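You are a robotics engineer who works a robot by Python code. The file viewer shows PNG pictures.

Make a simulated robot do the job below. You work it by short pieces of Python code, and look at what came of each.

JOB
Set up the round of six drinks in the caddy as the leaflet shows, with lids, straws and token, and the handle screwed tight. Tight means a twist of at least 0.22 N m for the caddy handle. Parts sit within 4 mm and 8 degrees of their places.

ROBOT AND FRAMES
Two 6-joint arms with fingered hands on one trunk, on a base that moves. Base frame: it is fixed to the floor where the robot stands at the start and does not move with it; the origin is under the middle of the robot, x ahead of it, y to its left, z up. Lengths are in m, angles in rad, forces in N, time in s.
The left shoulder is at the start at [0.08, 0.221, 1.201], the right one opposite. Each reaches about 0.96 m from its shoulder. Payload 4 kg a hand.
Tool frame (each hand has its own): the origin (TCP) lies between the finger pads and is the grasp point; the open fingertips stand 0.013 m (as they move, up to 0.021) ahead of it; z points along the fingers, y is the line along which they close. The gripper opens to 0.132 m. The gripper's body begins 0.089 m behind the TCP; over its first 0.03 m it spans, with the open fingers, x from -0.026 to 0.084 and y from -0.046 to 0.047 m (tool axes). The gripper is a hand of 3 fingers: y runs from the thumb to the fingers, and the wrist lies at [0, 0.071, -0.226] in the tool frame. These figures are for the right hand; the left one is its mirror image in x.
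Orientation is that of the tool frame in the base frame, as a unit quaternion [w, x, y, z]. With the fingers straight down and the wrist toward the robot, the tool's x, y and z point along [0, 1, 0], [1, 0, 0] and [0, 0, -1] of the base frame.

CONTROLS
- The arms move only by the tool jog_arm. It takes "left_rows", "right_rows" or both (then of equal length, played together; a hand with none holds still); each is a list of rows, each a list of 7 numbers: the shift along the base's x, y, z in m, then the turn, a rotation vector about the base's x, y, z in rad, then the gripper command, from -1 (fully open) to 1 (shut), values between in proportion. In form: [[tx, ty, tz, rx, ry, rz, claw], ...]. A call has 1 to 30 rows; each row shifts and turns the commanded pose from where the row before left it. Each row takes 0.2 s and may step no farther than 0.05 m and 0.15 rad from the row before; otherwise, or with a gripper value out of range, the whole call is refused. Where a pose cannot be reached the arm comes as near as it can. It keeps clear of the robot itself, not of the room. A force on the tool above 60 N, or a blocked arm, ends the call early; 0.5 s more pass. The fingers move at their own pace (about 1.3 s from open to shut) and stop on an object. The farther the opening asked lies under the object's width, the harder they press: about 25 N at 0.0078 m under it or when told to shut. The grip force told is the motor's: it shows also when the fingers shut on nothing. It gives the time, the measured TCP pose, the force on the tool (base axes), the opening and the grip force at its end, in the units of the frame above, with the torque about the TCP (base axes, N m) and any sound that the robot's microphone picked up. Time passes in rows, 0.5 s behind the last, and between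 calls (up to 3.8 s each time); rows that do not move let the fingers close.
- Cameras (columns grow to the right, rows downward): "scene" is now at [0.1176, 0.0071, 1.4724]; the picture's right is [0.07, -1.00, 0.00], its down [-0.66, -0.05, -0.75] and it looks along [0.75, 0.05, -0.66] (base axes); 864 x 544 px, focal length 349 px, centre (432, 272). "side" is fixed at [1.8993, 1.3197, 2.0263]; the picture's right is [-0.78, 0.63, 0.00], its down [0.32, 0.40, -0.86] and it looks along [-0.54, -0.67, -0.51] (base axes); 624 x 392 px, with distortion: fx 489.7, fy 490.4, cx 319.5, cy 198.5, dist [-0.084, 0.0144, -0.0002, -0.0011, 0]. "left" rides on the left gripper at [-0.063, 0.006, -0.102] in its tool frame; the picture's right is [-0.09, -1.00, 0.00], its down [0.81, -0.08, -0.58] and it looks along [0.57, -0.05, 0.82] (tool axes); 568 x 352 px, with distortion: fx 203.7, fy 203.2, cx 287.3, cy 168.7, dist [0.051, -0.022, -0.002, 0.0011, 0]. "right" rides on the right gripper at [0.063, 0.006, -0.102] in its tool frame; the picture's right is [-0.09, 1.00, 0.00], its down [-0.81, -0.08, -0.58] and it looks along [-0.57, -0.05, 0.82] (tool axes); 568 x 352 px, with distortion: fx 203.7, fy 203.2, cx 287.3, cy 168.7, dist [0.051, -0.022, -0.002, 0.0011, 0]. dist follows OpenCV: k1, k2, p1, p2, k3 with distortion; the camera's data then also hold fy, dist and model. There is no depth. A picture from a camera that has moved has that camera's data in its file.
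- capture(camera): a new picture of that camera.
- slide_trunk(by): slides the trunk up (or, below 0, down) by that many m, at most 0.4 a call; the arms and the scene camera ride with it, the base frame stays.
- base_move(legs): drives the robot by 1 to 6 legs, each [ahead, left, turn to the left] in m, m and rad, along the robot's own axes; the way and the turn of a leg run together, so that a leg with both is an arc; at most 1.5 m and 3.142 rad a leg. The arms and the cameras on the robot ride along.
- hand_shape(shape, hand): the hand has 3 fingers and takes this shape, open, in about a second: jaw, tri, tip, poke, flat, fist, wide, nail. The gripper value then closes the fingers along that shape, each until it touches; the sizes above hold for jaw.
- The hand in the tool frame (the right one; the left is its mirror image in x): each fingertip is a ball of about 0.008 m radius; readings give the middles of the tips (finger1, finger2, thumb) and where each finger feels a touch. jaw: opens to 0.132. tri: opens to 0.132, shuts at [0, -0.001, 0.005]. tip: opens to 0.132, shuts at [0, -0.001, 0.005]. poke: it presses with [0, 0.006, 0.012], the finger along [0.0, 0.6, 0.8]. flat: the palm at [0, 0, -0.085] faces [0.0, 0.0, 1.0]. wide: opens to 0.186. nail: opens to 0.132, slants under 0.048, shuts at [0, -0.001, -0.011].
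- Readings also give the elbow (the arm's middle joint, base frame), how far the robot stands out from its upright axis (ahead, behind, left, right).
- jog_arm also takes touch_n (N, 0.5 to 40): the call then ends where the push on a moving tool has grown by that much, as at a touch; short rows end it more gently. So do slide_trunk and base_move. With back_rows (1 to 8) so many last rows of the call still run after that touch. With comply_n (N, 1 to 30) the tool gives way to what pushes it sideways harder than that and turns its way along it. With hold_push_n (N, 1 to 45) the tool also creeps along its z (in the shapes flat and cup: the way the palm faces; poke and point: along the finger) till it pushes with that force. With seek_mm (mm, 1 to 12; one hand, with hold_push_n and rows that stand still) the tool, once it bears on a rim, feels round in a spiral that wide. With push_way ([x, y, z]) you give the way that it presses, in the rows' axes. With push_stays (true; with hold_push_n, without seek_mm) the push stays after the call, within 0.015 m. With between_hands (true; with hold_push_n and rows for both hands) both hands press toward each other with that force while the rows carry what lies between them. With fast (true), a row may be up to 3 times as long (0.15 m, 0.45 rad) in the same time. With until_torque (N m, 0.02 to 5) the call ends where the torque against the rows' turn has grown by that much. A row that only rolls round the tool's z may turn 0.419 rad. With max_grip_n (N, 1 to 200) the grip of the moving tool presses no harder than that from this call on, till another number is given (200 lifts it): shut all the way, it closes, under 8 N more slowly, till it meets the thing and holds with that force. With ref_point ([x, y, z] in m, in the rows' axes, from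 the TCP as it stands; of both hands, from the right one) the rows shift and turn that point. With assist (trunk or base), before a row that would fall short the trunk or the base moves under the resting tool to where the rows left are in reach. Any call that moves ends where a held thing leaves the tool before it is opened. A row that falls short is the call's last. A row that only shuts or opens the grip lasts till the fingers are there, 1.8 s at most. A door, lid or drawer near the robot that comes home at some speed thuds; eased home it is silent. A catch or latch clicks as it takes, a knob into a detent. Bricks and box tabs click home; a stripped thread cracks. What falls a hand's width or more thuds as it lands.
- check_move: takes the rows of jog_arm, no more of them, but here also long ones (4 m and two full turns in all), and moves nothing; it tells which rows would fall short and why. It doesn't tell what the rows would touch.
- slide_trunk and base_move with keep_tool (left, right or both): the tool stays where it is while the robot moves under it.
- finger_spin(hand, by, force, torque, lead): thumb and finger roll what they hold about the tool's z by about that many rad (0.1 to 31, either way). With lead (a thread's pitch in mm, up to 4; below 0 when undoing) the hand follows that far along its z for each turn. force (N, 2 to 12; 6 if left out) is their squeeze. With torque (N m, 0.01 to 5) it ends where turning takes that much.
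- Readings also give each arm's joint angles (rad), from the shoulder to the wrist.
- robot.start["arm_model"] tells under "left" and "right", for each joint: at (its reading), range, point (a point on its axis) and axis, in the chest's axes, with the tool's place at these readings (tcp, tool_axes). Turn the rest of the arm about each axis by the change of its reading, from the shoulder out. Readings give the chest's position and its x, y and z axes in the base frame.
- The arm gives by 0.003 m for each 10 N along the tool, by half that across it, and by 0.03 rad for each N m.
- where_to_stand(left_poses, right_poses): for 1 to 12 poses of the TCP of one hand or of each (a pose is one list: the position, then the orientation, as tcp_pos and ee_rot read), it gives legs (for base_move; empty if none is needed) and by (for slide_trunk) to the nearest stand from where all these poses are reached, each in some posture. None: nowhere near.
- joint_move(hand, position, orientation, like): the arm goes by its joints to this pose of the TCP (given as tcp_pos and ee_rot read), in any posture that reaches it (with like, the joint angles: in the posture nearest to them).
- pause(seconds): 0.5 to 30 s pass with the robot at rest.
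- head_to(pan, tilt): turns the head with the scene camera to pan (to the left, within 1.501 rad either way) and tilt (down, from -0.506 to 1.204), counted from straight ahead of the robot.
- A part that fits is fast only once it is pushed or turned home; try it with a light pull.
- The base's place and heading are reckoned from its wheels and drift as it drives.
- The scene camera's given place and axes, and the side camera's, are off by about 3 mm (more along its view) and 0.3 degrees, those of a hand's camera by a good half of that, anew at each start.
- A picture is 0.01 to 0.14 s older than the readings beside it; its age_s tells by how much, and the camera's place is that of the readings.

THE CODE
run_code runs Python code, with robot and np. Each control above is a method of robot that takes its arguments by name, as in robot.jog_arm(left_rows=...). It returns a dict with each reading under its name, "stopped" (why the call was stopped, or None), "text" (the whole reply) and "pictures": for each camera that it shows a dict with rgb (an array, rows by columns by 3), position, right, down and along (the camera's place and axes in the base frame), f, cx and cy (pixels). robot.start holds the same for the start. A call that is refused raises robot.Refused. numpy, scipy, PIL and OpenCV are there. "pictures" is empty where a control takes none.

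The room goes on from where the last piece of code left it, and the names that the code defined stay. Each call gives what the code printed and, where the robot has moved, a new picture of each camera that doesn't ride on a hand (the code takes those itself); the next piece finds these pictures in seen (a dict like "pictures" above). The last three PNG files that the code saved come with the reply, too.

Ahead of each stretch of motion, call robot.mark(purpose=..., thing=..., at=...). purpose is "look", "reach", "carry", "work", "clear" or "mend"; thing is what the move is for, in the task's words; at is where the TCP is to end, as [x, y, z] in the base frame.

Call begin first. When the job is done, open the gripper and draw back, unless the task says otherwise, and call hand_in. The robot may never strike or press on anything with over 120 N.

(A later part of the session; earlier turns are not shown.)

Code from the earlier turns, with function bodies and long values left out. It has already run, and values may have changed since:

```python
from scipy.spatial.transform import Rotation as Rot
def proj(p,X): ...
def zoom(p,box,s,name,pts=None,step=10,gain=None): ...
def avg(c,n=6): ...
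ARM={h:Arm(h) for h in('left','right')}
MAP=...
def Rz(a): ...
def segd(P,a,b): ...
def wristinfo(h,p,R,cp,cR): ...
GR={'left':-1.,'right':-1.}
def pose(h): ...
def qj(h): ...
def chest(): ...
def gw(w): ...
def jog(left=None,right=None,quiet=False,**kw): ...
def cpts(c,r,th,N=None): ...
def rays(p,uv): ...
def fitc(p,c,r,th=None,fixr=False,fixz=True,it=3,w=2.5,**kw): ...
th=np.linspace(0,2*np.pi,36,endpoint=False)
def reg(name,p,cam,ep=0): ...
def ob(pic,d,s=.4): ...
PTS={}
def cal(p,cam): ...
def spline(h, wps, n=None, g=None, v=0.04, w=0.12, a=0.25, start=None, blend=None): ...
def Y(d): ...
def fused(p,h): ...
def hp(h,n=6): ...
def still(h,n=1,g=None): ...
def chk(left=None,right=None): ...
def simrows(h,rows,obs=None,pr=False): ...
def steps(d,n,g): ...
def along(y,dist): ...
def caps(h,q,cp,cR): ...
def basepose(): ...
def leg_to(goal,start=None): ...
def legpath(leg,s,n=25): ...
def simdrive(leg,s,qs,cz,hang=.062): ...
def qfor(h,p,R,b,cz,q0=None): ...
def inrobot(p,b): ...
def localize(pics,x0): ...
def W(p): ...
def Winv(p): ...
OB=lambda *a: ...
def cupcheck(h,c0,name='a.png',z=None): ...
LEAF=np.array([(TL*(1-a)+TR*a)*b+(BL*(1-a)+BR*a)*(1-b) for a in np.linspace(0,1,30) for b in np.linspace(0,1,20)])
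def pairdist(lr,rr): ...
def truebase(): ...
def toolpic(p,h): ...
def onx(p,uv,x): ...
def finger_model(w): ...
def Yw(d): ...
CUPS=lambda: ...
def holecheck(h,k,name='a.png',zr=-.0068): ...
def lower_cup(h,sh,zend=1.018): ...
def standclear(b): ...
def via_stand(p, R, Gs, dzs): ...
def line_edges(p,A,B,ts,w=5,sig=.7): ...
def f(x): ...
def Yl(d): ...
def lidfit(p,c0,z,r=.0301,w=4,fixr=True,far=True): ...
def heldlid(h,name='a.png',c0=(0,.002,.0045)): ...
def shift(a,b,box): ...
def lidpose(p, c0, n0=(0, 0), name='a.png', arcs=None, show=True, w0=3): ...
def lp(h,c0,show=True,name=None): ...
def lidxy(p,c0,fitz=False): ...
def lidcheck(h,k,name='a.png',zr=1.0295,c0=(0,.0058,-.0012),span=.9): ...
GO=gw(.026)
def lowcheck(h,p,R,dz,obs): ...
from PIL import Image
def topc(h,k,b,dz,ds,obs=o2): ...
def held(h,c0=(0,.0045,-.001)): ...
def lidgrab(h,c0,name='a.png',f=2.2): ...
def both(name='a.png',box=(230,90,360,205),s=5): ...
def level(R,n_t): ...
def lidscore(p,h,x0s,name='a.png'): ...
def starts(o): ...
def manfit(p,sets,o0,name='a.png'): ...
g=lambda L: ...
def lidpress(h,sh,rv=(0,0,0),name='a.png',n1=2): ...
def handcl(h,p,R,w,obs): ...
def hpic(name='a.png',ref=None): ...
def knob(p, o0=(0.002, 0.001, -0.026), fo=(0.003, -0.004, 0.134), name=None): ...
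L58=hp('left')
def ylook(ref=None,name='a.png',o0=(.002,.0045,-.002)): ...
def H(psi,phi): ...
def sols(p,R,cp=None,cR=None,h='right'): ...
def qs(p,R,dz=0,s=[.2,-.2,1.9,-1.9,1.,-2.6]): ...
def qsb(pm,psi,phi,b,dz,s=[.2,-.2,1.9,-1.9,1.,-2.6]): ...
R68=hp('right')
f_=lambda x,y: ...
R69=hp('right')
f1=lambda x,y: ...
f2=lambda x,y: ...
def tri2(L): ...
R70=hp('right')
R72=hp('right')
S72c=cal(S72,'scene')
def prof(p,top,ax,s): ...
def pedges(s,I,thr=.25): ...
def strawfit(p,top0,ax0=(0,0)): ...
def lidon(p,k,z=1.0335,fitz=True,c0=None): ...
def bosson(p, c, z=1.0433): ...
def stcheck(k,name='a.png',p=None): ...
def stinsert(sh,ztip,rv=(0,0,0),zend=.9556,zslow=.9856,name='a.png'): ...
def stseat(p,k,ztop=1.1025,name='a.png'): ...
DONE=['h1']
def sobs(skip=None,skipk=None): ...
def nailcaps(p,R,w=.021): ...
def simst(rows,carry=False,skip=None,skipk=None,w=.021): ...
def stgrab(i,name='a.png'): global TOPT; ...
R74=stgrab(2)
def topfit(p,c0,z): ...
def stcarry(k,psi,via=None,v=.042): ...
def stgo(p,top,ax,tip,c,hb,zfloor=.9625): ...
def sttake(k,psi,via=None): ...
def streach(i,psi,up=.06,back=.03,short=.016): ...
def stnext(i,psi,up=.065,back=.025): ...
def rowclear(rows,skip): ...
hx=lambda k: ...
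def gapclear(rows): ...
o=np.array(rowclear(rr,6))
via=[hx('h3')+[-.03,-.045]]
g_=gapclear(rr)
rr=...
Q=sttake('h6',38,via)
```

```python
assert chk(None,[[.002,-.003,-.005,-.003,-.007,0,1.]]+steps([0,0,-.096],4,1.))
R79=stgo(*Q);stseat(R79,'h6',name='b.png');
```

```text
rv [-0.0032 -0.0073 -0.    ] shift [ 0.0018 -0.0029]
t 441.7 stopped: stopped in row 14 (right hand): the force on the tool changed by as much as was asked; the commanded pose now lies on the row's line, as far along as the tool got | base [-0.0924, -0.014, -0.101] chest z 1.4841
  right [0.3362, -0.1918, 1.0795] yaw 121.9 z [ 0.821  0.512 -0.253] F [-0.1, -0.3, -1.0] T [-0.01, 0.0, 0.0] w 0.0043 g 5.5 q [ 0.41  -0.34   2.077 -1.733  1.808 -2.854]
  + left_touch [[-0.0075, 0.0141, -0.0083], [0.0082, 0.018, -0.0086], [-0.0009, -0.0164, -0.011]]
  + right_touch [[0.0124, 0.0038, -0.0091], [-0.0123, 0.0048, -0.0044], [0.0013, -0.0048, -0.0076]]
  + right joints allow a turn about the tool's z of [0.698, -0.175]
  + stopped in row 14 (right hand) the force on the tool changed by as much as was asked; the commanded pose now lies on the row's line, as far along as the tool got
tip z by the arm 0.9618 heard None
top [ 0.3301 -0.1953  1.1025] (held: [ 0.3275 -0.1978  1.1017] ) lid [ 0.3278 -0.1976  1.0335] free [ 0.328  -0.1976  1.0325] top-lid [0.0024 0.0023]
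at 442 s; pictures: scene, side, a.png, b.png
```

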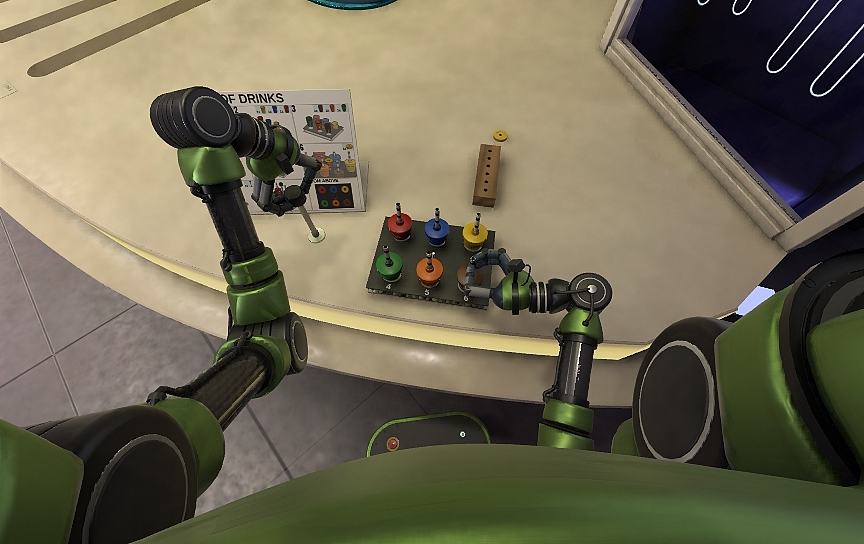

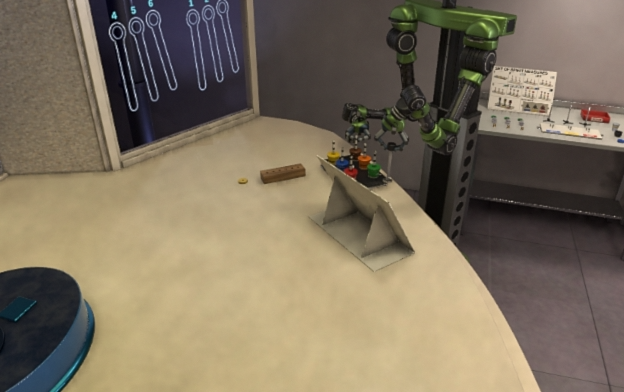

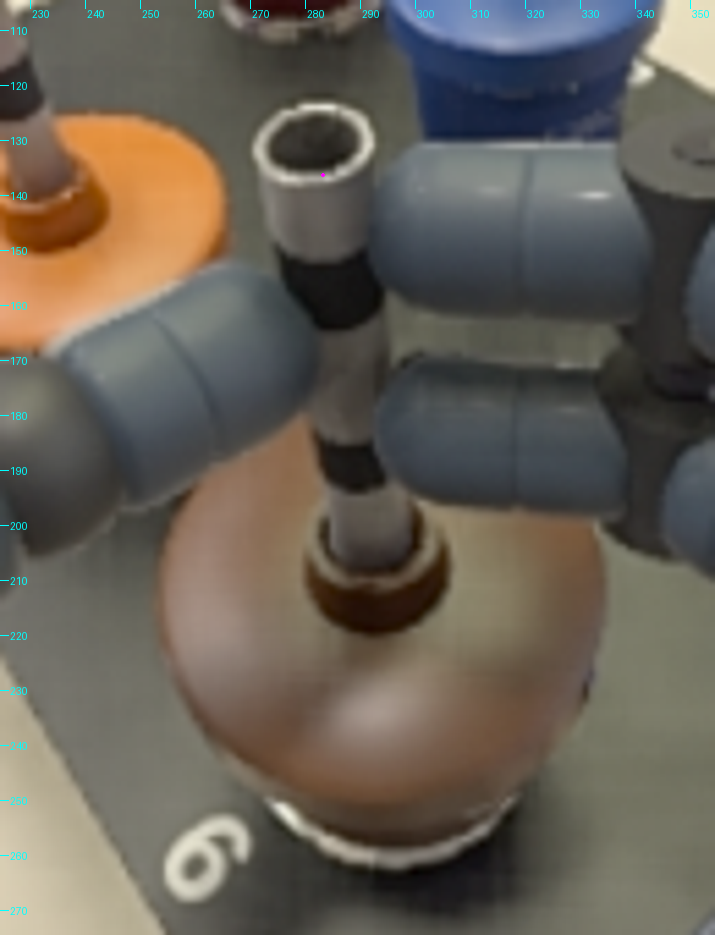

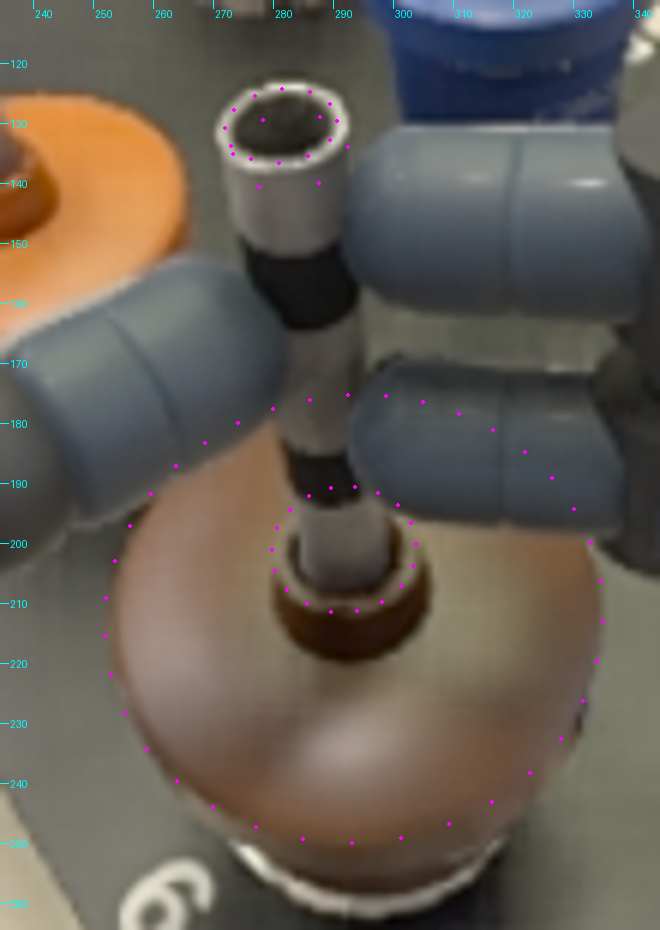

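```python
print(PTS['token'],PTS['studtop'])
tk=W(PTS['token']);ims=[]
for p in(R69,R70,R74):
    u,v=proj(p,tk)[0].astype(int);ims.append(zoom(p,(u-20,v-18,u+20,v+18),11,None,proj(p,np.r_[cpts(np.r_[tk[:2],.959],.022,th),cpts(np.r_[tk[:2],.951],.022,th[::2]),cpts(np.r_[tk[:2],.959],.005,th[::4])]),gain=.9,step=5))
im=Image.new('RGB',(ims[0].width*3,ims[0].height));[im.paste(x,(i*ims[0].width,0)) for i,x in enumerate(ims)];im.save('a.png')
S79=avg('scene');S79c=cal(S79,'scene');t,R=pose('right')
cm=np.array([.063,.006,-.102]);al=np.array([-.57,-.05,.82]);dw=np.array([-.81,-.08,-.58]);rt=np.array([-.09,1,0])
box=np.array([cm-al*a+dw*b+rt*c for a in(0,.022) for b in(-.01,.01) for c in(-.01,.01)])
a=zoom(S79c,(460,235,550,325),7,None,proj(S79c,t+box@R.T),gain=.7)
b_=zoom(S72c,(360,155,450,245),7,None,proj(S72c,R72['t']+box@R72['R'].T),gain=.7)
im=Image.new('RGB',(a.width*2,a.height));im.paste(a,(0,0));im.paste(b_,(a.width,0));im.save('b.png')
def ontx(p,uv,x):
    o=p['R'].T@(p['position']-p['t']);v=p['R'].T@rays(p,np.array([uv],float))[0];return (o+v*(x-o[0])/v[0]).round(4)
for nm,uv,x in[('f1 distal joint',(378,131),.021),('f1 mid joint',(471,165),.022),('its right edge',(509,176),.022),('its top edge',(465,152),.022),('thumb knuckle',(111,222),.01),('its left edge',(79,235),.01)]:print(nm,ontx(R68,uv,x))
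zoom(L58,(60,90,568,352),2.4,'c.png',gain=.7,step=20)
```

```text
[ 0.9362 -0.4144  0.9589] [ 0.5052 -0.1462  1.0066]
f1 distal joint [ 0.021   0.0413 -0.0221]
f1 mid joint [ 0.022   0.057  -0.0512]
its right edge [ 0.022   0.0624 -0.0572]
its top edge [ 0.022   0.06   -0.0443]
thumb knuckle [ 0.01   -0.0598 -0.053 ]
its left edge [ 0.01   -0.0673 -0.0579]
at 442 s; pictures: a.png, b.png, c.png
```

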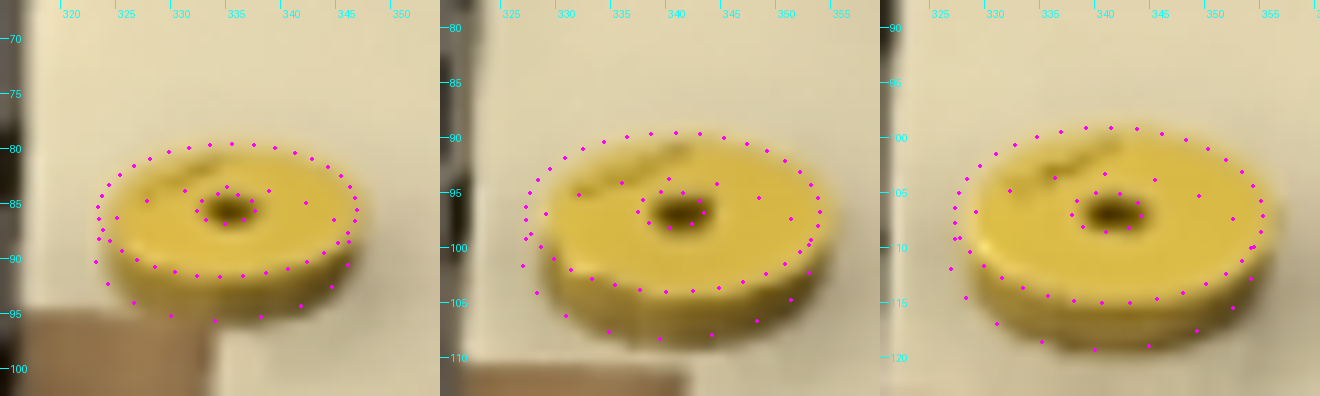

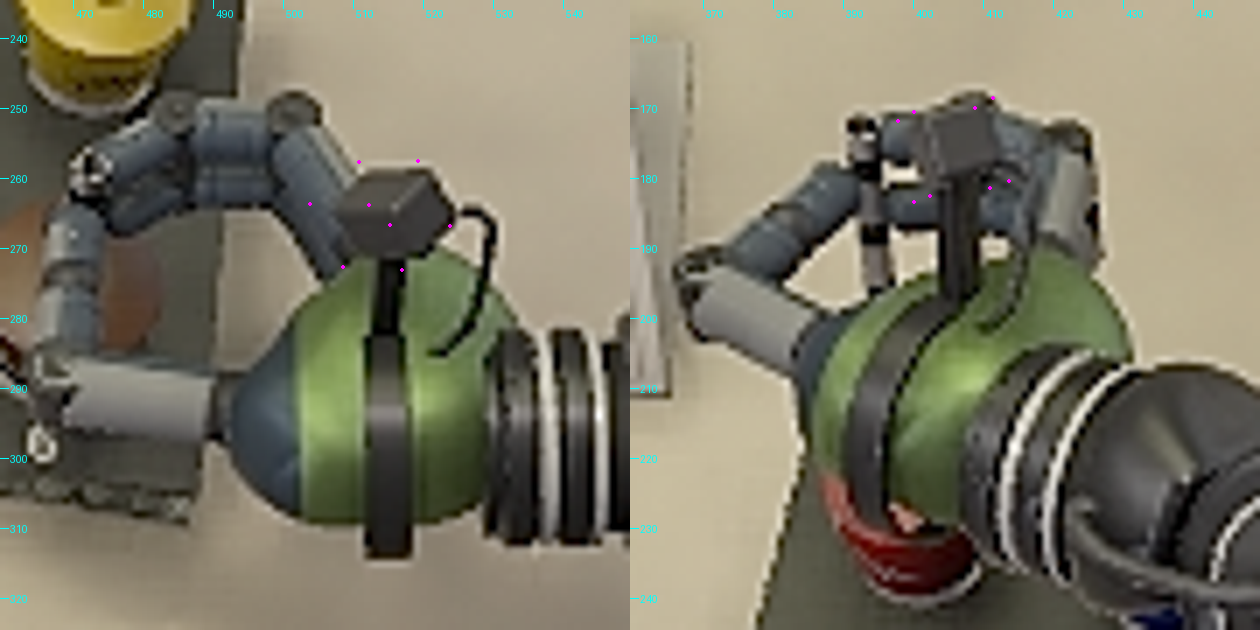

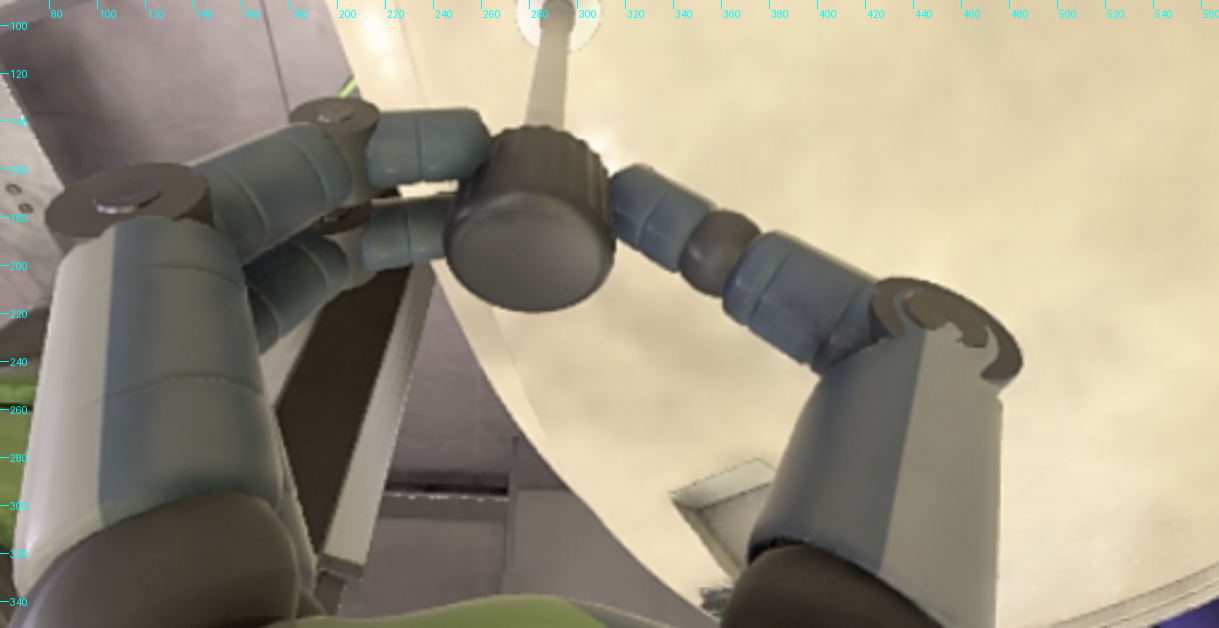

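```python
DONE.append('h6')
def qat(h,pm,R,b,cz,s):
    cR=Rz(b[2]);q,e=ARM[h].ik(cR.T@(np.array(pm)-np.r_[b[:2],cz]),cR.T@R,s,it=60);return q,e,(round(float(ARM[h].margin(q).min()),2) if e<5e-4 else -1)
sR=[0,.3,1.8,-2.6,1.3,-.7];sL=[-.5,.3,1.8,.5,-1.5,2.4];SD=PTS['studtop'][:2];lane=np.array([np.cos(np.radians(73.5)),np.sin(np.radians(73.5))])
for b_,cz in[((.16,-.06,.13),1.484),((.16,-.04,.13),1.47),((.15,-.04,.1),1.45),((.145,-.05,.16),1.484),((.165,-.06,.06),1.47)]:
    b_=np.array(b_);print(b_,cz,standclear(b_))
    for yw in(15,20,25):
        q,e,m=qat('right',np.r_[MAP['token'],.951],Y(yw),b_,cz,[.2,.9,.7,-2.7,1.1,-.7]);print('   token yaw',yw,m,'wd %.3f'%wristinfo('right',np.r_[MAP['token'],.951],Y(yw),np.r_[b_[:2],cz],Rz(b_[2])),q.round(2))
    print('   stud',[(z,qat('right',np.r_[SD,z],Y(56),b_,1.574,sR)[2]) for z in(.986,1.06,1.12,1.14)],'hold',[(z,qat('right',np.r_[SD-.12*lane,z],Y(62),b_,1.574,sR)[2]) for z in(.986,1.06,1.12)])
    print('   handle',[(yw,qat('left',np.r_[SD,1.13],Y(yw),b_,1.574,sL)[2]) for yw in range(-50,-171,-10)])
b_=np.array([.16,-.06,.13])
for pr_ in[(.45,.17),(.42,.15),(.42,.25),(.46,.28)]:
    pm=np.r_[b_[:2]+Rz(b_[2])[:2,:2]@pr_,1.125];print(pr_,pm.round(3),[(yw,qat('left',pm,Y(yw),b_,1.484,sL)[2]) for yw in(-20,-30,-40,-50)],'leaflet %.3f'%(segd(LEAF,pm-[0,0,.13],pm+[0,0,.15])))
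```

```text
[ 0.16 -0.06  0.13] 1.484 (np.float64(0.051), np.float64(0.055))
   token yaw 15 0.14 wd 0.696 [ 0.39  0.76  0.74 -2.72  0.92 -0.68]
   token yaw 20 0.2 wd 0.699 [ 0.4   0.78  0.71 -2.66  0.94 -0.8 ]
   token yaw 25 0.25 wd 0.702 [ 0.41  0.8   0.67 -2.61  0.97 -0.91]
   stud [(0.986, 0.18), (1.06, 0.14), (1.12, 0.1), (1.14, 0.06)] hold [(0.986, 0.4), (1.06, 0.19), (1.12, 0.04)]
   handle [(-50, -1), (-60, 0.09), (-70, 0.26), (-80, 0.42), (-90, 0.37), (-100, 0.29), (-110, 0.2), (-120, 0.11), (-130, 0.01), (-140, -1), (-150, -1), (-160, -1), (-170, -1)]
[ 0.16 -0.04  0.13] 1.47 (np.float64(0.056), np.float64(0.059))
   token yaw 15 0.15 wd 0.695 [ 0.42  0.77  0.75 -2.71  0.95 -0.7 ]
   token yaw 20 0.21 wd 0.698 [ 0.43  0.79  0.72 -2.66  0.98 -0.82]
   token yaw 25 0.26 wd 0.701 [ 0.44  0.82  0.68 -2.6   1.01 -0.93]
   stud [(0.986, 0.22), (1.06, 0.19), (1.12, 0.09), (1.14, 0.04)] hold [(0.986, 0.41), (1.06, 0.2), (1.12, 0.05)]
   handle [(-50, -1), (-60, 0.06), (-70, 0.23), (-80, 0.4), (-90, 0.4), (-100, 0.32), (-110, 0.23), (-120, 0.14), (-130, 0.04), (-140, -1), (-150, -1), (-160, -1), (-170, -1)]
[ 0.15 -0.04  0.1 ] 1.45 (np.float64(0.066), np.float64(0.073))
   token yaw 15 0.14 wd 0.700 [ 0.38  0.84  0.69 -2.72  0.95 -0.69]
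   token yaw 20 0.2 wd 0.703 [ 0.39  0.86  0.65 -2.66  0.98 -0.8 ]
   token yaw 25 0.26 wd 0.707 [ 0.4   0.88  0.6  -2.61  1.   -0.91]
   stud [(0.986, 0.22), (1.06, 0.19), (1.12, 0.12), (1.14, 0.08)] hold [(0.986, 0.41), (1.06, 0.23), (1.12, 0.08)]
   handle [(-50, -1), (-60, 0.07), (-70, 0.24), (-80, 0.4), (-90, 0.39), (-100, 0.31), (-110, 0.23), (-120, 0.13), (-130, 0.04), (-140, -1), (-150, -1), (-160, -1), (-170, -1)]
[ 0.145 -0.05   0.16 ] 1.484 (np.float64(0.066), np.float64(0.068))
   token yaw 15 0.17 wd 0.706 [ 0.44  0.83  0.61 -2.69  0.87 -0.74]
   token yaw 20 0.23 wd 0.710 [ 0.45  0.85  0.56 -2.63  0.89 -0.86]
   token yaw 25 0.29 wd 0.713 [ 0.46  0.88  0.5  -2.57  0.92 -0.98]
   stud [(0.986, 0.21), (1.06, 0.18), (1.12, 0.11), (1.14, 0.07)] hold [(0.986, 0.41), (1.06, 0.21), (1.12, 0.07)]
   handle [(-50, -1), (-60, 0.11), (-70, 0.28), (-80, 0.44), (-90, 0.38), (-100, 0.3), (-110, 0.21), (-120, 0.12), (-130, 0.02), (-140, -1), (-150, -1), (-160, -1), (-170, -1)]
[ 0.165 -0.06   0.06 ] 1.47 (np.float64(0.05), np.float64(0.058))
   token yaw 15 0.12 wd 0.697 [ 0.31  0.79  0.73 -2.74  0.93 -0.66]
   token yaw 20 0.19 wd 0.700 [ 0.32  0.8   0.69 -2.68  0.95 -0.77]
   token yaw 25 0.24 wd 0.703 [ 0.33  0.83  0.65 -2.62  0.98 -0.89]
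   stud [(0.986, 0.17), (1.06, 0.13), (1.12, 0.12), (1.14, 0.08)] hold [(0.986, 0.4), (1.06, 0.21), (1.12, 0.06)]
   handle [(-50, -1), (-60, 0.06), (-70, 0.23), (-80, 0.4), (-90, 0.38), (-100, 0.29), (-110, 0.21), (-120, 0.11), (-130, 0.01), (-140, -1), (-150, -1), (-160, -1), (-170, -1)]
(0.45, 0.17) [0.584 0.167 1.125] [(-20, 0.13), (-30, 0.18), (-40, 0.13), (-50, 0.06)] leaflet 0.128
(0.42, 0.15) [0.557 0.143 1.125] [(-20, 0.08), (-30, 0.12), (-40, 0.14), (-50, 0.07)] leaflet 0.152
(0.42, 0.25) [0.544 0.242 1.125] [(-20, 0.12), (-30, 0.09), (-40, 0.02), (-50, -1)] leaflet 0.174
(0.46, 0.28) [0.58  0.277 1.125] [(-20, 0.16), (-30, 0.1), (-40, 0.03), (-50, -1)] leaflet 0.142
at 442 s; pictures: none, as the robot has not moved
```

```python
ST=np.array([.157,-.055,.125]);GT=gw(.05);b=basepose();tb=truebase();cp,cR=chest()
RgT=Y(19);pv,Rv=via_stand(np.r_[MAP['token'],1.03],RgT,ST,0);print(Winv(pv))
p0,R0=pose('right');f0=np.r_[R0[:2,2],0]/np.hypot(*R0[:2,2]);rv=Rot.from_matrix(Rv@R0.T).as_rotvec();print(np.degrees(np.linalg.norm(rv)))
a=p0-.012*f0+[0,0,.066];Rp=lambda t:Rot.from_rotvec(rv*t).as_matrix()@R0
rr=spline('right',[(a,None),(np.r_[a[:2]*.5+pv[:2]*.5,1.15],Rp(.55)),(pv,Rv)],g=GO,v=.046,w=.14,blend=.04,a=.18)
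for r_ in rr[6:]:r_[6]=GT
print(np.array(rowclear(rr,None)));simst(rr);simrows('right',rr,OB(LEAF))
plP=np.r_[b[:2]+Rz(b[2])[:2,:2]@[.44,.165],1.138];RlP=Rz(b[2])@Y(-40)
lr=spline('left',[(plP,RlP)],n=len(rr));simrows('left',lr,sobs());print(pairdist(lr,rr),chk(lr,rr))
ql,_=ARM['left'].ik(cR.T@(plP-cp),cR.T@RlP,qj('left'),it=80);qr,_=ARM['right'].ik(cR.T@(pv-cp),cR.T@Rv,[.4,.8,.8,-2.7,1.1,-.7],it=80)
EXTRA=Winv(sobs());leg=leg_to(ST,tb);simdrive(leg,tb,{'left':ql,'right':qr},cp[2],hang=.02)
print('handle to cups',min(np.linalg.norm(CUPS()[:,:2]-(x[:2]+Rz(x[2])[:2,:2]@[.44,.165]),axis=1).min() for x in legpath(leg,tb))-.02)
```

```text
[ 0.7123 -0.5363  1.03  ]
130.35182637889474
[0.006 0.01  0.029 0.04  0.051 0.065 0.073 0.072 0.077 0.088 0.103 0.119 0.136 0.158 0.187 0.213 0.235 0.259 0.277 0.287 0.292]
21 rows [0.032 0.135] hand-straws 0.005 hand-lids 0.032 carried 9.000 counter 0.155 joint margin 0.13 left arm 0.271
right 21 rows (np.float64(0.032), np.float64(0.135)) joint margin 0.13 clear 0.362 ikerr 0.0000 arm low 1.047 [ 0.4   0.76  0.98 -2.73  1.16 -0.66]
left 21 rows (np.float64(0.008), np.float64(0.01)) joint margin 0.05 clear 0.078 ikerr 0.0000 arm low 1.054 [-0.03  0.08  2.41  0.43 -1.88  2.74]
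0.267 True
leg [0.174 0.016 0.127] centre-edge 0.189 base-foot 0.020 column-ledge 0.062 {'left': 0.085, 'right': 0.106}
handle to cups 0.08699002497718977
at 442 s; pictures: scene, side
```

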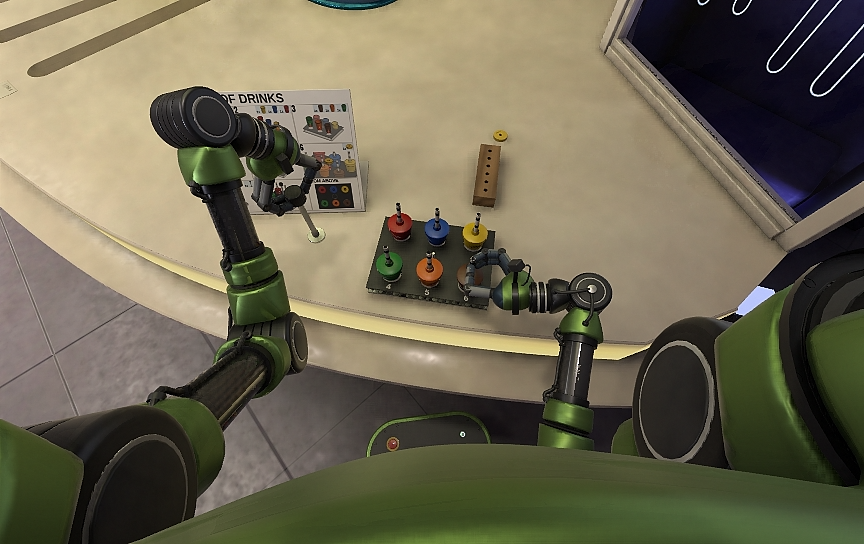

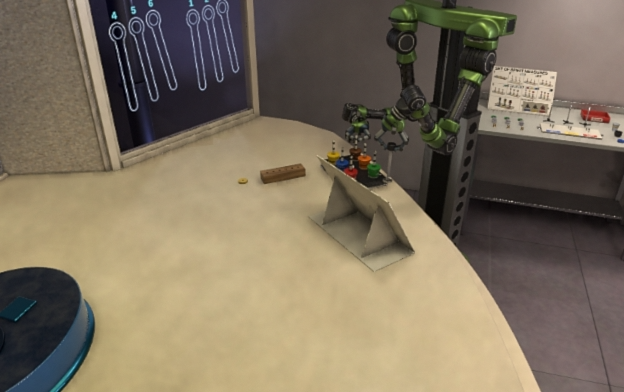

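```python
import inspect
print(len(rr),len(lr),ST,GT,GO,GR)
print(np.round(np.array(rr),3))
print(np.round(np.array(lr),3))
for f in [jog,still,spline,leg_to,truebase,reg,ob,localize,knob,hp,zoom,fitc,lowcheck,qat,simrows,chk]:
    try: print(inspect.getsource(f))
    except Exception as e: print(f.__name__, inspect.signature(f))
```

```text
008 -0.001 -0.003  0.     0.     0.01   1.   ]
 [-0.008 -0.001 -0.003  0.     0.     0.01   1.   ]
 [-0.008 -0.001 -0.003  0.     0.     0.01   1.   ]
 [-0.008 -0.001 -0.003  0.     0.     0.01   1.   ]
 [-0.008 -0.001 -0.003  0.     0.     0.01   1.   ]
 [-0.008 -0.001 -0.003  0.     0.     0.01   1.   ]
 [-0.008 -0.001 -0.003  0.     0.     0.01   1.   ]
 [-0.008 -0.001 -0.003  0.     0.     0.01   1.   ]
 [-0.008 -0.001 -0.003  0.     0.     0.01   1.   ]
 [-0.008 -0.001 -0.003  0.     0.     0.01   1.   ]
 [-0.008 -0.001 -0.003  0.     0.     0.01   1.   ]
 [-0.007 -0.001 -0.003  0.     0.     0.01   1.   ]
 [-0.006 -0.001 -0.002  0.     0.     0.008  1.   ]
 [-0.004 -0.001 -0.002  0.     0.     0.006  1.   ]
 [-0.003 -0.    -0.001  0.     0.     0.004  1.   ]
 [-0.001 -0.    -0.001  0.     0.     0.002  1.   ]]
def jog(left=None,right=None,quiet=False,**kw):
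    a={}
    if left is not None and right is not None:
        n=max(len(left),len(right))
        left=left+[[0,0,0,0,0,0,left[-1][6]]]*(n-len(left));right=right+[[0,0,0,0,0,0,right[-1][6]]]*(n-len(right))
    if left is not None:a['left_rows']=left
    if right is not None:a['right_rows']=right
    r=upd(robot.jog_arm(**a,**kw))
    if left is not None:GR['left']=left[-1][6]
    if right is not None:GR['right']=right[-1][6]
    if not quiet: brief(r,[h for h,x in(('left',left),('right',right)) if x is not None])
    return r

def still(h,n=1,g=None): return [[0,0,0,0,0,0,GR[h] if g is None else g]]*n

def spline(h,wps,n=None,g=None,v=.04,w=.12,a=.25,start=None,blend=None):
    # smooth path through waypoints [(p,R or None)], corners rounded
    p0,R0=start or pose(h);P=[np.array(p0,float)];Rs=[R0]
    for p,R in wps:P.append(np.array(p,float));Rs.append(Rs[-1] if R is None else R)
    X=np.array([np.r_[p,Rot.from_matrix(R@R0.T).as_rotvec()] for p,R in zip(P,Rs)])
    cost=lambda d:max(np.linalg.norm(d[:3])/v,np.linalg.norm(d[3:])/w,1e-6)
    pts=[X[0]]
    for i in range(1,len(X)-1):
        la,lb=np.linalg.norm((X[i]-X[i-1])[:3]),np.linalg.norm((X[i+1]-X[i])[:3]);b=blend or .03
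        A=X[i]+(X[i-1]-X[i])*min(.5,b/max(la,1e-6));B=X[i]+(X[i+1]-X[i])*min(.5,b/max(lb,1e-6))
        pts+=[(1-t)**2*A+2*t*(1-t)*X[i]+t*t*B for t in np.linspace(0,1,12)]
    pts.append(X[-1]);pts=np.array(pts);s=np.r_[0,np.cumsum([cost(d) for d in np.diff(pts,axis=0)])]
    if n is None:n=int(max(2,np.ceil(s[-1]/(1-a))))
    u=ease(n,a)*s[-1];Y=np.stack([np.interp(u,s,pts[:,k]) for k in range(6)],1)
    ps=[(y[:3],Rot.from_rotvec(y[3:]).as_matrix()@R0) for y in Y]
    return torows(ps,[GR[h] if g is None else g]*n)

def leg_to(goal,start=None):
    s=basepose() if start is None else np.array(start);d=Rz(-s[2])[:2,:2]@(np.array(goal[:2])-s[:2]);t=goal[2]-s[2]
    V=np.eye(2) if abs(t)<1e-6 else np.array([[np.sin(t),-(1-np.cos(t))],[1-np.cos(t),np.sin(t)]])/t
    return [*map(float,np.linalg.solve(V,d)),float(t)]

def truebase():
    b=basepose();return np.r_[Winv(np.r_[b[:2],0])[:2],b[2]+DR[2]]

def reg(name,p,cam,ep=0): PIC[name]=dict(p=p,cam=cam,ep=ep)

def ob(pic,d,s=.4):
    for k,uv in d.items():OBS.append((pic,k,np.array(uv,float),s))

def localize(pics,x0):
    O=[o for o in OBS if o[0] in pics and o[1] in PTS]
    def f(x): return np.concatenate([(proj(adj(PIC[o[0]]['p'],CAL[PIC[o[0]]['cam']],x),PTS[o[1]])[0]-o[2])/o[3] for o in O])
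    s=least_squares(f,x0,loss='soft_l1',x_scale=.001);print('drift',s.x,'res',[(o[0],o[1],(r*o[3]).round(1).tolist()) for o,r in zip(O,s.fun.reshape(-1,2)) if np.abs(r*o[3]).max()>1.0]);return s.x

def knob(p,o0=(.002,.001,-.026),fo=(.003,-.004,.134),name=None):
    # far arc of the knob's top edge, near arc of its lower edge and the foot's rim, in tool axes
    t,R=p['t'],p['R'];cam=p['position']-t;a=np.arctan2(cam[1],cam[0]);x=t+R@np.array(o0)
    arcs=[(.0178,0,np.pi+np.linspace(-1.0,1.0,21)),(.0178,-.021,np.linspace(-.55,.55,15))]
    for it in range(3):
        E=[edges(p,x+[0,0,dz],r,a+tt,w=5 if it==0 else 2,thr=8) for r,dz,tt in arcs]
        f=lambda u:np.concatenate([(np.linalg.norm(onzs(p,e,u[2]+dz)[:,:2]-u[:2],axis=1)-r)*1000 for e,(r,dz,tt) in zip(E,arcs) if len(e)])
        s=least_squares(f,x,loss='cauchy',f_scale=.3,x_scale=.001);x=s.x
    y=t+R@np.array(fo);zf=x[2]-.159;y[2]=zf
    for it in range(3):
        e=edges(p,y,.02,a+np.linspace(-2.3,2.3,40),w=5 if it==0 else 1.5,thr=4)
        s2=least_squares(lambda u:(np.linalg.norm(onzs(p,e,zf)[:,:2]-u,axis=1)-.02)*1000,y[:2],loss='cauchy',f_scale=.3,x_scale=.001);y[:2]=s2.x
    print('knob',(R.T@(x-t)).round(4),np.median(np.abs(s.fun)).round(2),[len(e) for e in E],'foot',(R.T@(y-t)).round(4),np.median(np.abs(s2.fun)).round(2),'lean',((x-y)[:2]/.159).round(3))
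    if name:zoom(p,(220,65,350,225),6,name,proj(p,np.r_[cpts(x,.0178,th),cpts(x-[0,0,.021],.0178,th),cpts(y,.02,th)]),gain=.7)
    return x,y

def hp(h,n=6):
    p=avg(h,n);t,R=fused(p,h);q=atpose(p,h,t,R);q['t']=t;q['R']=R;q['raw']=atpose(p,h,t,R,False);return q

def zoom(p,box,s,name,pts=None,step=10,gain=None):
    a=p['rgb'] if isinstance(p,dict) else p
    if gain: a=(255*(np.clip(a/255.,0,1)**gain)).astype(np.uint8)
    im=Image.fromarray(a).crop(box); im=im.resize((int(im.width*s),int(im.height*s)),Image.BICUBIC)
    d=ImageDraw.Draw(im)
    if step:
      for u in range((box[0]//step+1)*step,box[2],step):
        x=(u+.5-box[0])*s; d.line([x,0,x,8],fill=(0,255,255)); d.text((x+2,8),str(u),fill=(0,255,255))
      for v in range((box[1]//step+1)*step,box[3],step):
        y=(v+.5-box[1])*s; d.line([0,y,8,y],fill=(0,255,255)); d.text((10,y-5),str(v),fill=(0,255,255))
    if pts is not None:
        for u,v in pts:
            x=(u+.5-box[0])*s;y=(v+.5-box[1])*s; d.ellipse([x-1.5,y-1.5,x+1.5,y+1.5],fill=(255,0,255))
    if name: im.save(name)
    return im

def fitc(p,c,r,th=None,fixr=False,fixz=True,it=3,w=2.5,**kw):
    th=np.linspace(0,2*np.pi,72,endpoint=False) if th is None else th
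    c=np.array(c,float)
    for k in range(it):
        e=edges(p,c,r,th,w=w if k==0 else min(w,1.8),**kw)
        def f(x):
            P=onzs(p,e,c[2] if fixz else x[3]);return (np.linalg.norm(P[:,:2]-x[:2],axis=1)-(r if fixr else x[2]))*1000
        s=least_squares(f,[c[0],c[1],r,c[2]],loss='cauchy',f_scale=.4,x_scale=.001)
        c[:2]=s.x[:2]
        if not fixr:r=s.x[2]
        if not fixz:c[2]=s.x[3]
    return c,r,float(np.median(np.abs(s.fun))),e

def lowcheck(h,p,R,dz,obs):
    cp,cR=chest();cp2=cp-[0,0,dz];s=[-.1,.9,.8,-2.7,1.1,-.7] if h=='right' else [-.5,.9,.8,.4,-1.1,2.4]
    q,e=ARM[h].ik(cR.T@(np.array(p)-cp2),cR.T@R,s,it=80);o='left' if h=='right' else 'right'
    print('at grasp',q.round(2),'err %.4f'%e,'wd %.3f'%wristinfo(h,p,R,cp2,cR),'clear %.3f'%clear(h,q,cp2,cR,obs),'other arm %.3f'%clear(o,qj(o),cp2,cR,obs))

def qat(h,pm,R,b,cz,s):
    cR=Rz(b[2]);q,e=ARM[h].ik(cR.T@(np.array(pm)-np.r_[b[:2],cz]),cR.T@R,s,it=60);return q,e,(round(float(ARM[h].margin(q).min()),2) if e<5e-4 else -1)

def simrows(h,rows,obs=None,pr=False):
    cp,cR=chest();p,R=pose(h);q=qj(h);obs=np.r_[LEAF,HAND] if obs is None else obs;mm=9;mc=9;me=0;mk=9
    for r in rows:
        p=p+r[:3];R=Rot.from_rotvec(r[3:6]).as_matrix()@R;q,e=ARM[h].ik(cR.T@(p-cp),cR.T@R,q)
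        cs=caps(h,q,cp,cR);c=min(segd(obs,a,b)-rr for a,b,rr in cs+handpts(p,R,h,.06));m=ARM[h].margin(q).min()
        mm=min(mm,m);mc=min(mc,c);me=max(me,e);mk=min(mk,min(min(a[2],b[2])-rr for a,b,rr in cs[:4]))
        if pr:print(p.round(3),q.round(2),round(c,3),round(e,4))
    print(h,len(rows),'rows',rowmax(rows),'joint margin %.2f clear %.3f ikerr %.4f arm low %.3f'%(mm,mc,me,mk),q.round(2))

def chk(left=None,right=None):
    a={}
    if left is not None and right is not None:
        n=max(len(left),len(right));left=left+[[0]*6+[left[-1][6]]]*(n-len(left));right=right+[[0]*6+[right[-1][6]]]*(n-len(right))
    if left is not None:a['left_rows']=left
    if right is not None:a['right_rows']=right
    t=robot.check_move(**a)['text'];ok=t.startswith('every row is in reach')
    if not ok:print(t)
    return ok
at 442 s; pictures: none, as the robot has not moved
```

```python
print(len(rr),len(lr),ST,GT,GO,GR)
np.set_printoptions(suppress=True,linewidth=160)
p,R=pose('right');print(p,R.round(2))
for r in rr:
    p=p+r[:3];R=Rot.from_rotvec(r[3:6]).as_matrix()@R;print(p.round(3),R[:,2].round(2),round(r[6],2))
print(chk(lr,rr))
```

```text
21 21 [ 0.157 -0.055  0.125] 0.24242424242424243 0.6060606060606061 {'left': 1.0, 'right': 1.0}
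[ 0.3362 -0.1918  1.0795] [[ 0.21  0.53  0.82]
 [ 0.13 -0.85  0.51]
 [ 0.97  0.   -0.25]]
[ 0.335 -0.193  1.089] [ 0.82  0.51 -0.25] 0.61
[ 0.332 -0.195  1.11 ] [ 0.82  0.51 -0.25] 0.61
[ 0.333 -0.205  1.137] [ 0.83  0.48 -0.27] 0.61
[ 0.346 -0.224  1.146] [ 0.85  0.41 -0.32] 0.61
[ 0.36  -0.243  1.147] [ 0.86  0.34 -0.38] 0.61
[ 0.374 -0.261  1.147] [ 0.86  0.27 -0.44] 0.61
[ 0.388 -0.28   1.148] [ 0.84  0.2  -0.5 ] 0.24
[ 0.402 -0.298  1.148] [ 0.82  0.14 -0.56] 0.24
[ 0.416 -0.316  1.149] [ 0.78  0.08 -0.62] 0.24
[ 0.43  -0.335  1.149] [ 0.73  0.03 -0.68] 0.24
[ 0.445 -0.353  1.148] [ 0.68 -0.01 -0.74] 0.24
[ 0.46  -0.373  1.143] [ 0.61 -0.04 -0.79] 0.24
[ 0.476 -0.394  1.132] [ 0.54 -0.07 -0.84] 0.24
[ 0.493 -0.417  1.116] [ 0.46 -0.08 -0.88] 0.24
[ 0.51  -0.439  1.1  ] [ 0.38 -0.09 -0.92] 0.24
[ 0.528 -0.462  1.084] [ 0.29 -0.08 -0.95] 0.24
[ 0.545 -0.484  1.068] [ 0.21 -0.07 -0.98] 0.24
[ 0.562 -0.507  1.053] [ 0.12 -0.05 -0.99] 0.24
[ 0.575 -0.523  1.041] [ 0.06 -0.03 -1.  ] 0.24
[ 0.583 -0.534  1.033] [ 0.02 -0.01 -1.  ] 0.24
[ 0.586 -0.539  1.03 ] [-0.  0. -1.] 0.24
True
at 442 s; pictures: scene, side
```

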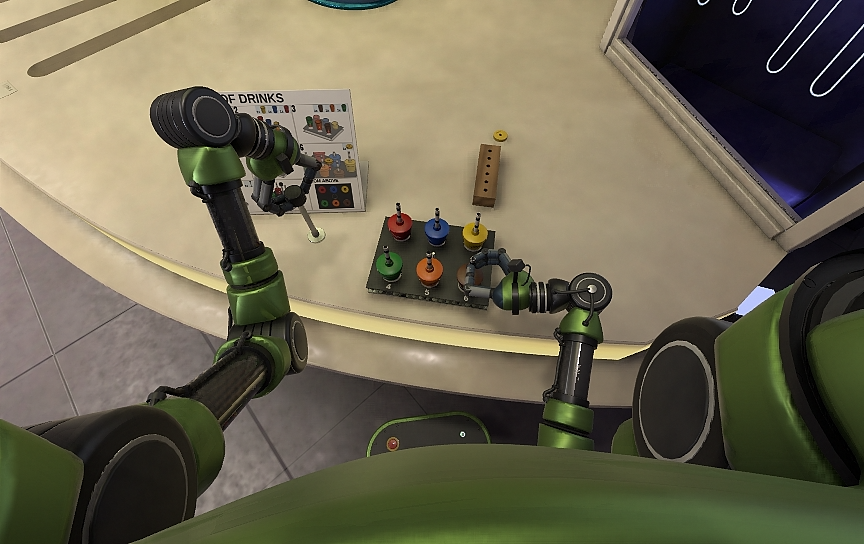

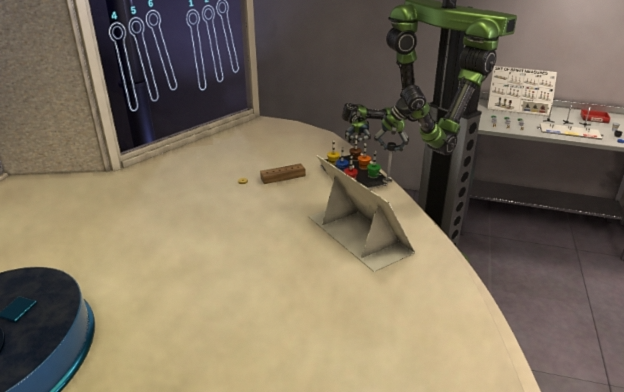

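```python
robot.mark(purpose='clear',thing='straw',at=[0.332,-0.195,1.11])
jog(right=still('right',1,GO))
tk=W(np.array([0.9362,-0.4144,0.955]))
robot.mark(purpose='reach',thing='token',at=[float(x) for x in tk])
r=jog(left=lr,right=rr)
print(r['stopped'])
if r['stopped'] is None:
    lg=leg_to(ST,truebase())
    simdrive(lg,truebase(),{'left':qj('left'),'right':qj('right')},chest()[0][2])
    print(lg)
```

```text
t 442.9 stopped: None | base [-0.0924, -0.014, -0.101] chest z 1.4842
  right [0.3359, -0.1917, 1.0798] yaw 121.9 z [ 0.821  0.512 -0.253] F [-0.4, 0.0, -0.5] T [0.0, -0.03, 0.0] w 0.0252 g 0.0 q [ 0.41  -0.34   2.077 -1.733  1.808 -2.854]
  + left_mean force [-0.01, 0.33, -1.57]
  + left_touch [[-0.007, 0.0135, -0.0074], [0.0079, 0.0184, -0.0085], [0.0003, -0.0172, -0.0109]]
  + right_mean force [-0.02, -0.3, -0.26]
  + right joints allow a turn about the tool's z of [0.698, -0.175]
t 447.8 stopped: None | base [-0.0924, -0.014, -0.101] chest z 1.4859
  left [0.3593, 0.1043, 1.1388] yaw -46.0 z [ 0.003  0.003 -1.   ] F [0.7, -0.4, -1.0] T [0.0, -0.02, -0.02] w 0.0263 g 20.3 q [-0.033  0.075  2.426  0.431 -1.885  2.735]
  right [0.5834, -0.5417, 1.0304] yaw 6.3 z [ 0.003 -0.003 -1.   ] F [0.6, 0.3, -0.3] T [-0.01, 0.03, -0.03] w 0.0498 g 0.2 q [ 0.408  0.74   1.012 -2.728  1.178 -0.665]
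  + left_touch [[-0.0076, 0.0134, -0.0082], [0.0075, 0.0177, -0.0074], [0.0003, -0.0166, -0.0111]]
  + left joints allow a turn about the tool's z of [0.349, -0.349]
  + right joints allow a turn about the tool's z of [0.175, -0.873]
None
leg [0.174 0.016 0.127] centre-edge 0.189 base-foot 0.020 column-ledge 0.062 {'left': 0.087, 'right': 0.103}
[0.17373907501819988, 0.015688672273925317, 0.12659634414139015]
at 448 s; pictures: scene, side
```

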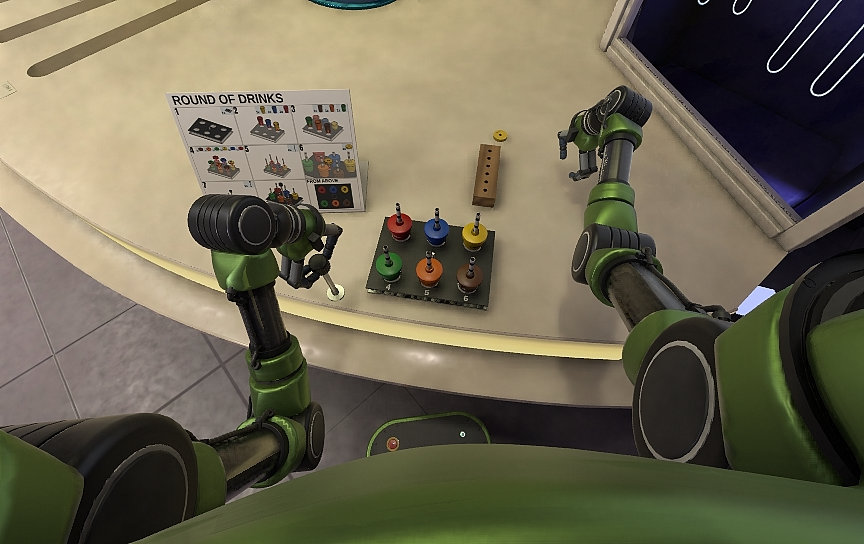

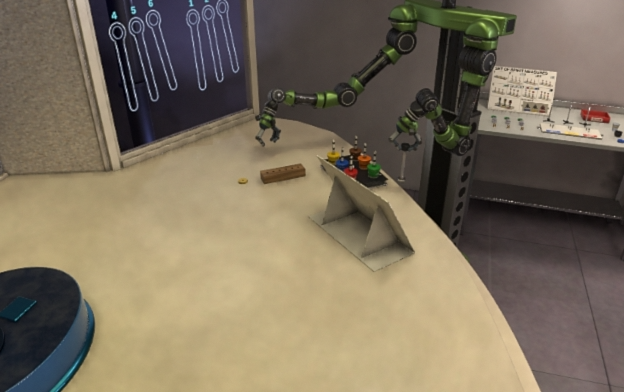

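```python
print(standclear(ST),standclear(truebase()))
S=avg('scene');Sc=cal(S,'scene')
zoom(S,(350,180,520,320),6,'a.png',gain=.8)
zoom(S,(160,85,380,220),6,'b.png',gain=.9,step=0)
print({k:np.round(v,4) for k,v in PTS.items()})
```

```text
(np.float64(0.055), np.float64(0.059)) (np.float64(0.225), np.float64(0.236))
{'brlid': array([1.0954, 0.3344, 0.9685]), 'c1': array([ 0.647 , -0.037 ,  0.9832]), 'c4': array([0.4459, 0.0227, 0.9834]), 'c6': array([ 0.3622, -0.2552,  0.9845]), 'glid': array([ 0.8547, -0.1555,  0.9685]), 'h1': array([ 0.5861, -0.0745,  0.9849]), 'h2': array([ 0.56  , -0.1627,  0.9845]), 'h3': array([ 0.5335, -0.2509,  0.9845]), 'h4': array([ 0.4749, -0.0414,  0.9846]), 'h5': array([ 0.4486, -0.1294,  0.985 ]), 'h6': array([ 0.422 , -0.2176,  0.9851]), 'hfoot': array([0.9245, 0.5266, 0.955 ]), 'knob': array([0.9242, 0.5264, 1.1158]), 'lBL': array([0.7324, 0.4368, 0.9548]), 'olid': array([ 0.9767, -0.2473,  0.968 ]), 'red': array([0.6995, 0.527 , 1.0199]), 'rk1': array([ 0.6806, -0.2785,  0.9891]), 'rk2': array([ 0.6632, -0.3366,  0.99  ]), 'rlid': array([0.9997, 0.441 , 0.9685]), 's1': array([ 0.6957, -0.3145,  1.0956]), 's2': array([ 0.7242, -0.3235,  1.0969]), 's3': array([ 0.7536, -0.3319,  1.096 ]), 's4': array([ 0.7825, -0.3406,  1.0959]), 's6': array([ 0.8408, -0.3558,  1.0971]), 'studtop': array([ 0.5052, -0.1462,  1.0066]), 'yellow': array([ 0.6088, -0.3615,  1.0201]), 'c3': array([ 0.5639, -0.3151,  0.9843]), 'blid': array([ 1.0269, -0.0338,  0.9693]), 'blue': array([1.2231, 0.3372, 1.0169]), 'brown': array([ 0.9558, -0.1029,  1.0175]), 'green': array([1.0893, 0.06  , 1.0186]), 'lBR': array([0.6928, 0.0193, 0.9564]), 'lTL': array([0.8777, 0.4195, 1.215 ]), 'lTR': array([0.8431, 0.0039, 1.2135]), 'orange': array([1.1502, 0.4408, 1.0188]), 'r1':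 array([ 0.5857, -0.0731,  1.0298]), 'r3': array([ 0.5348, -0.2508,  1.028 ]), 'token': array([ 0.9362, -0.4144,  0.9589]), 'ylid': array([1.1521, 0.2326, 0.9676])}
at 448 s; pictures: a.png, b.png
```

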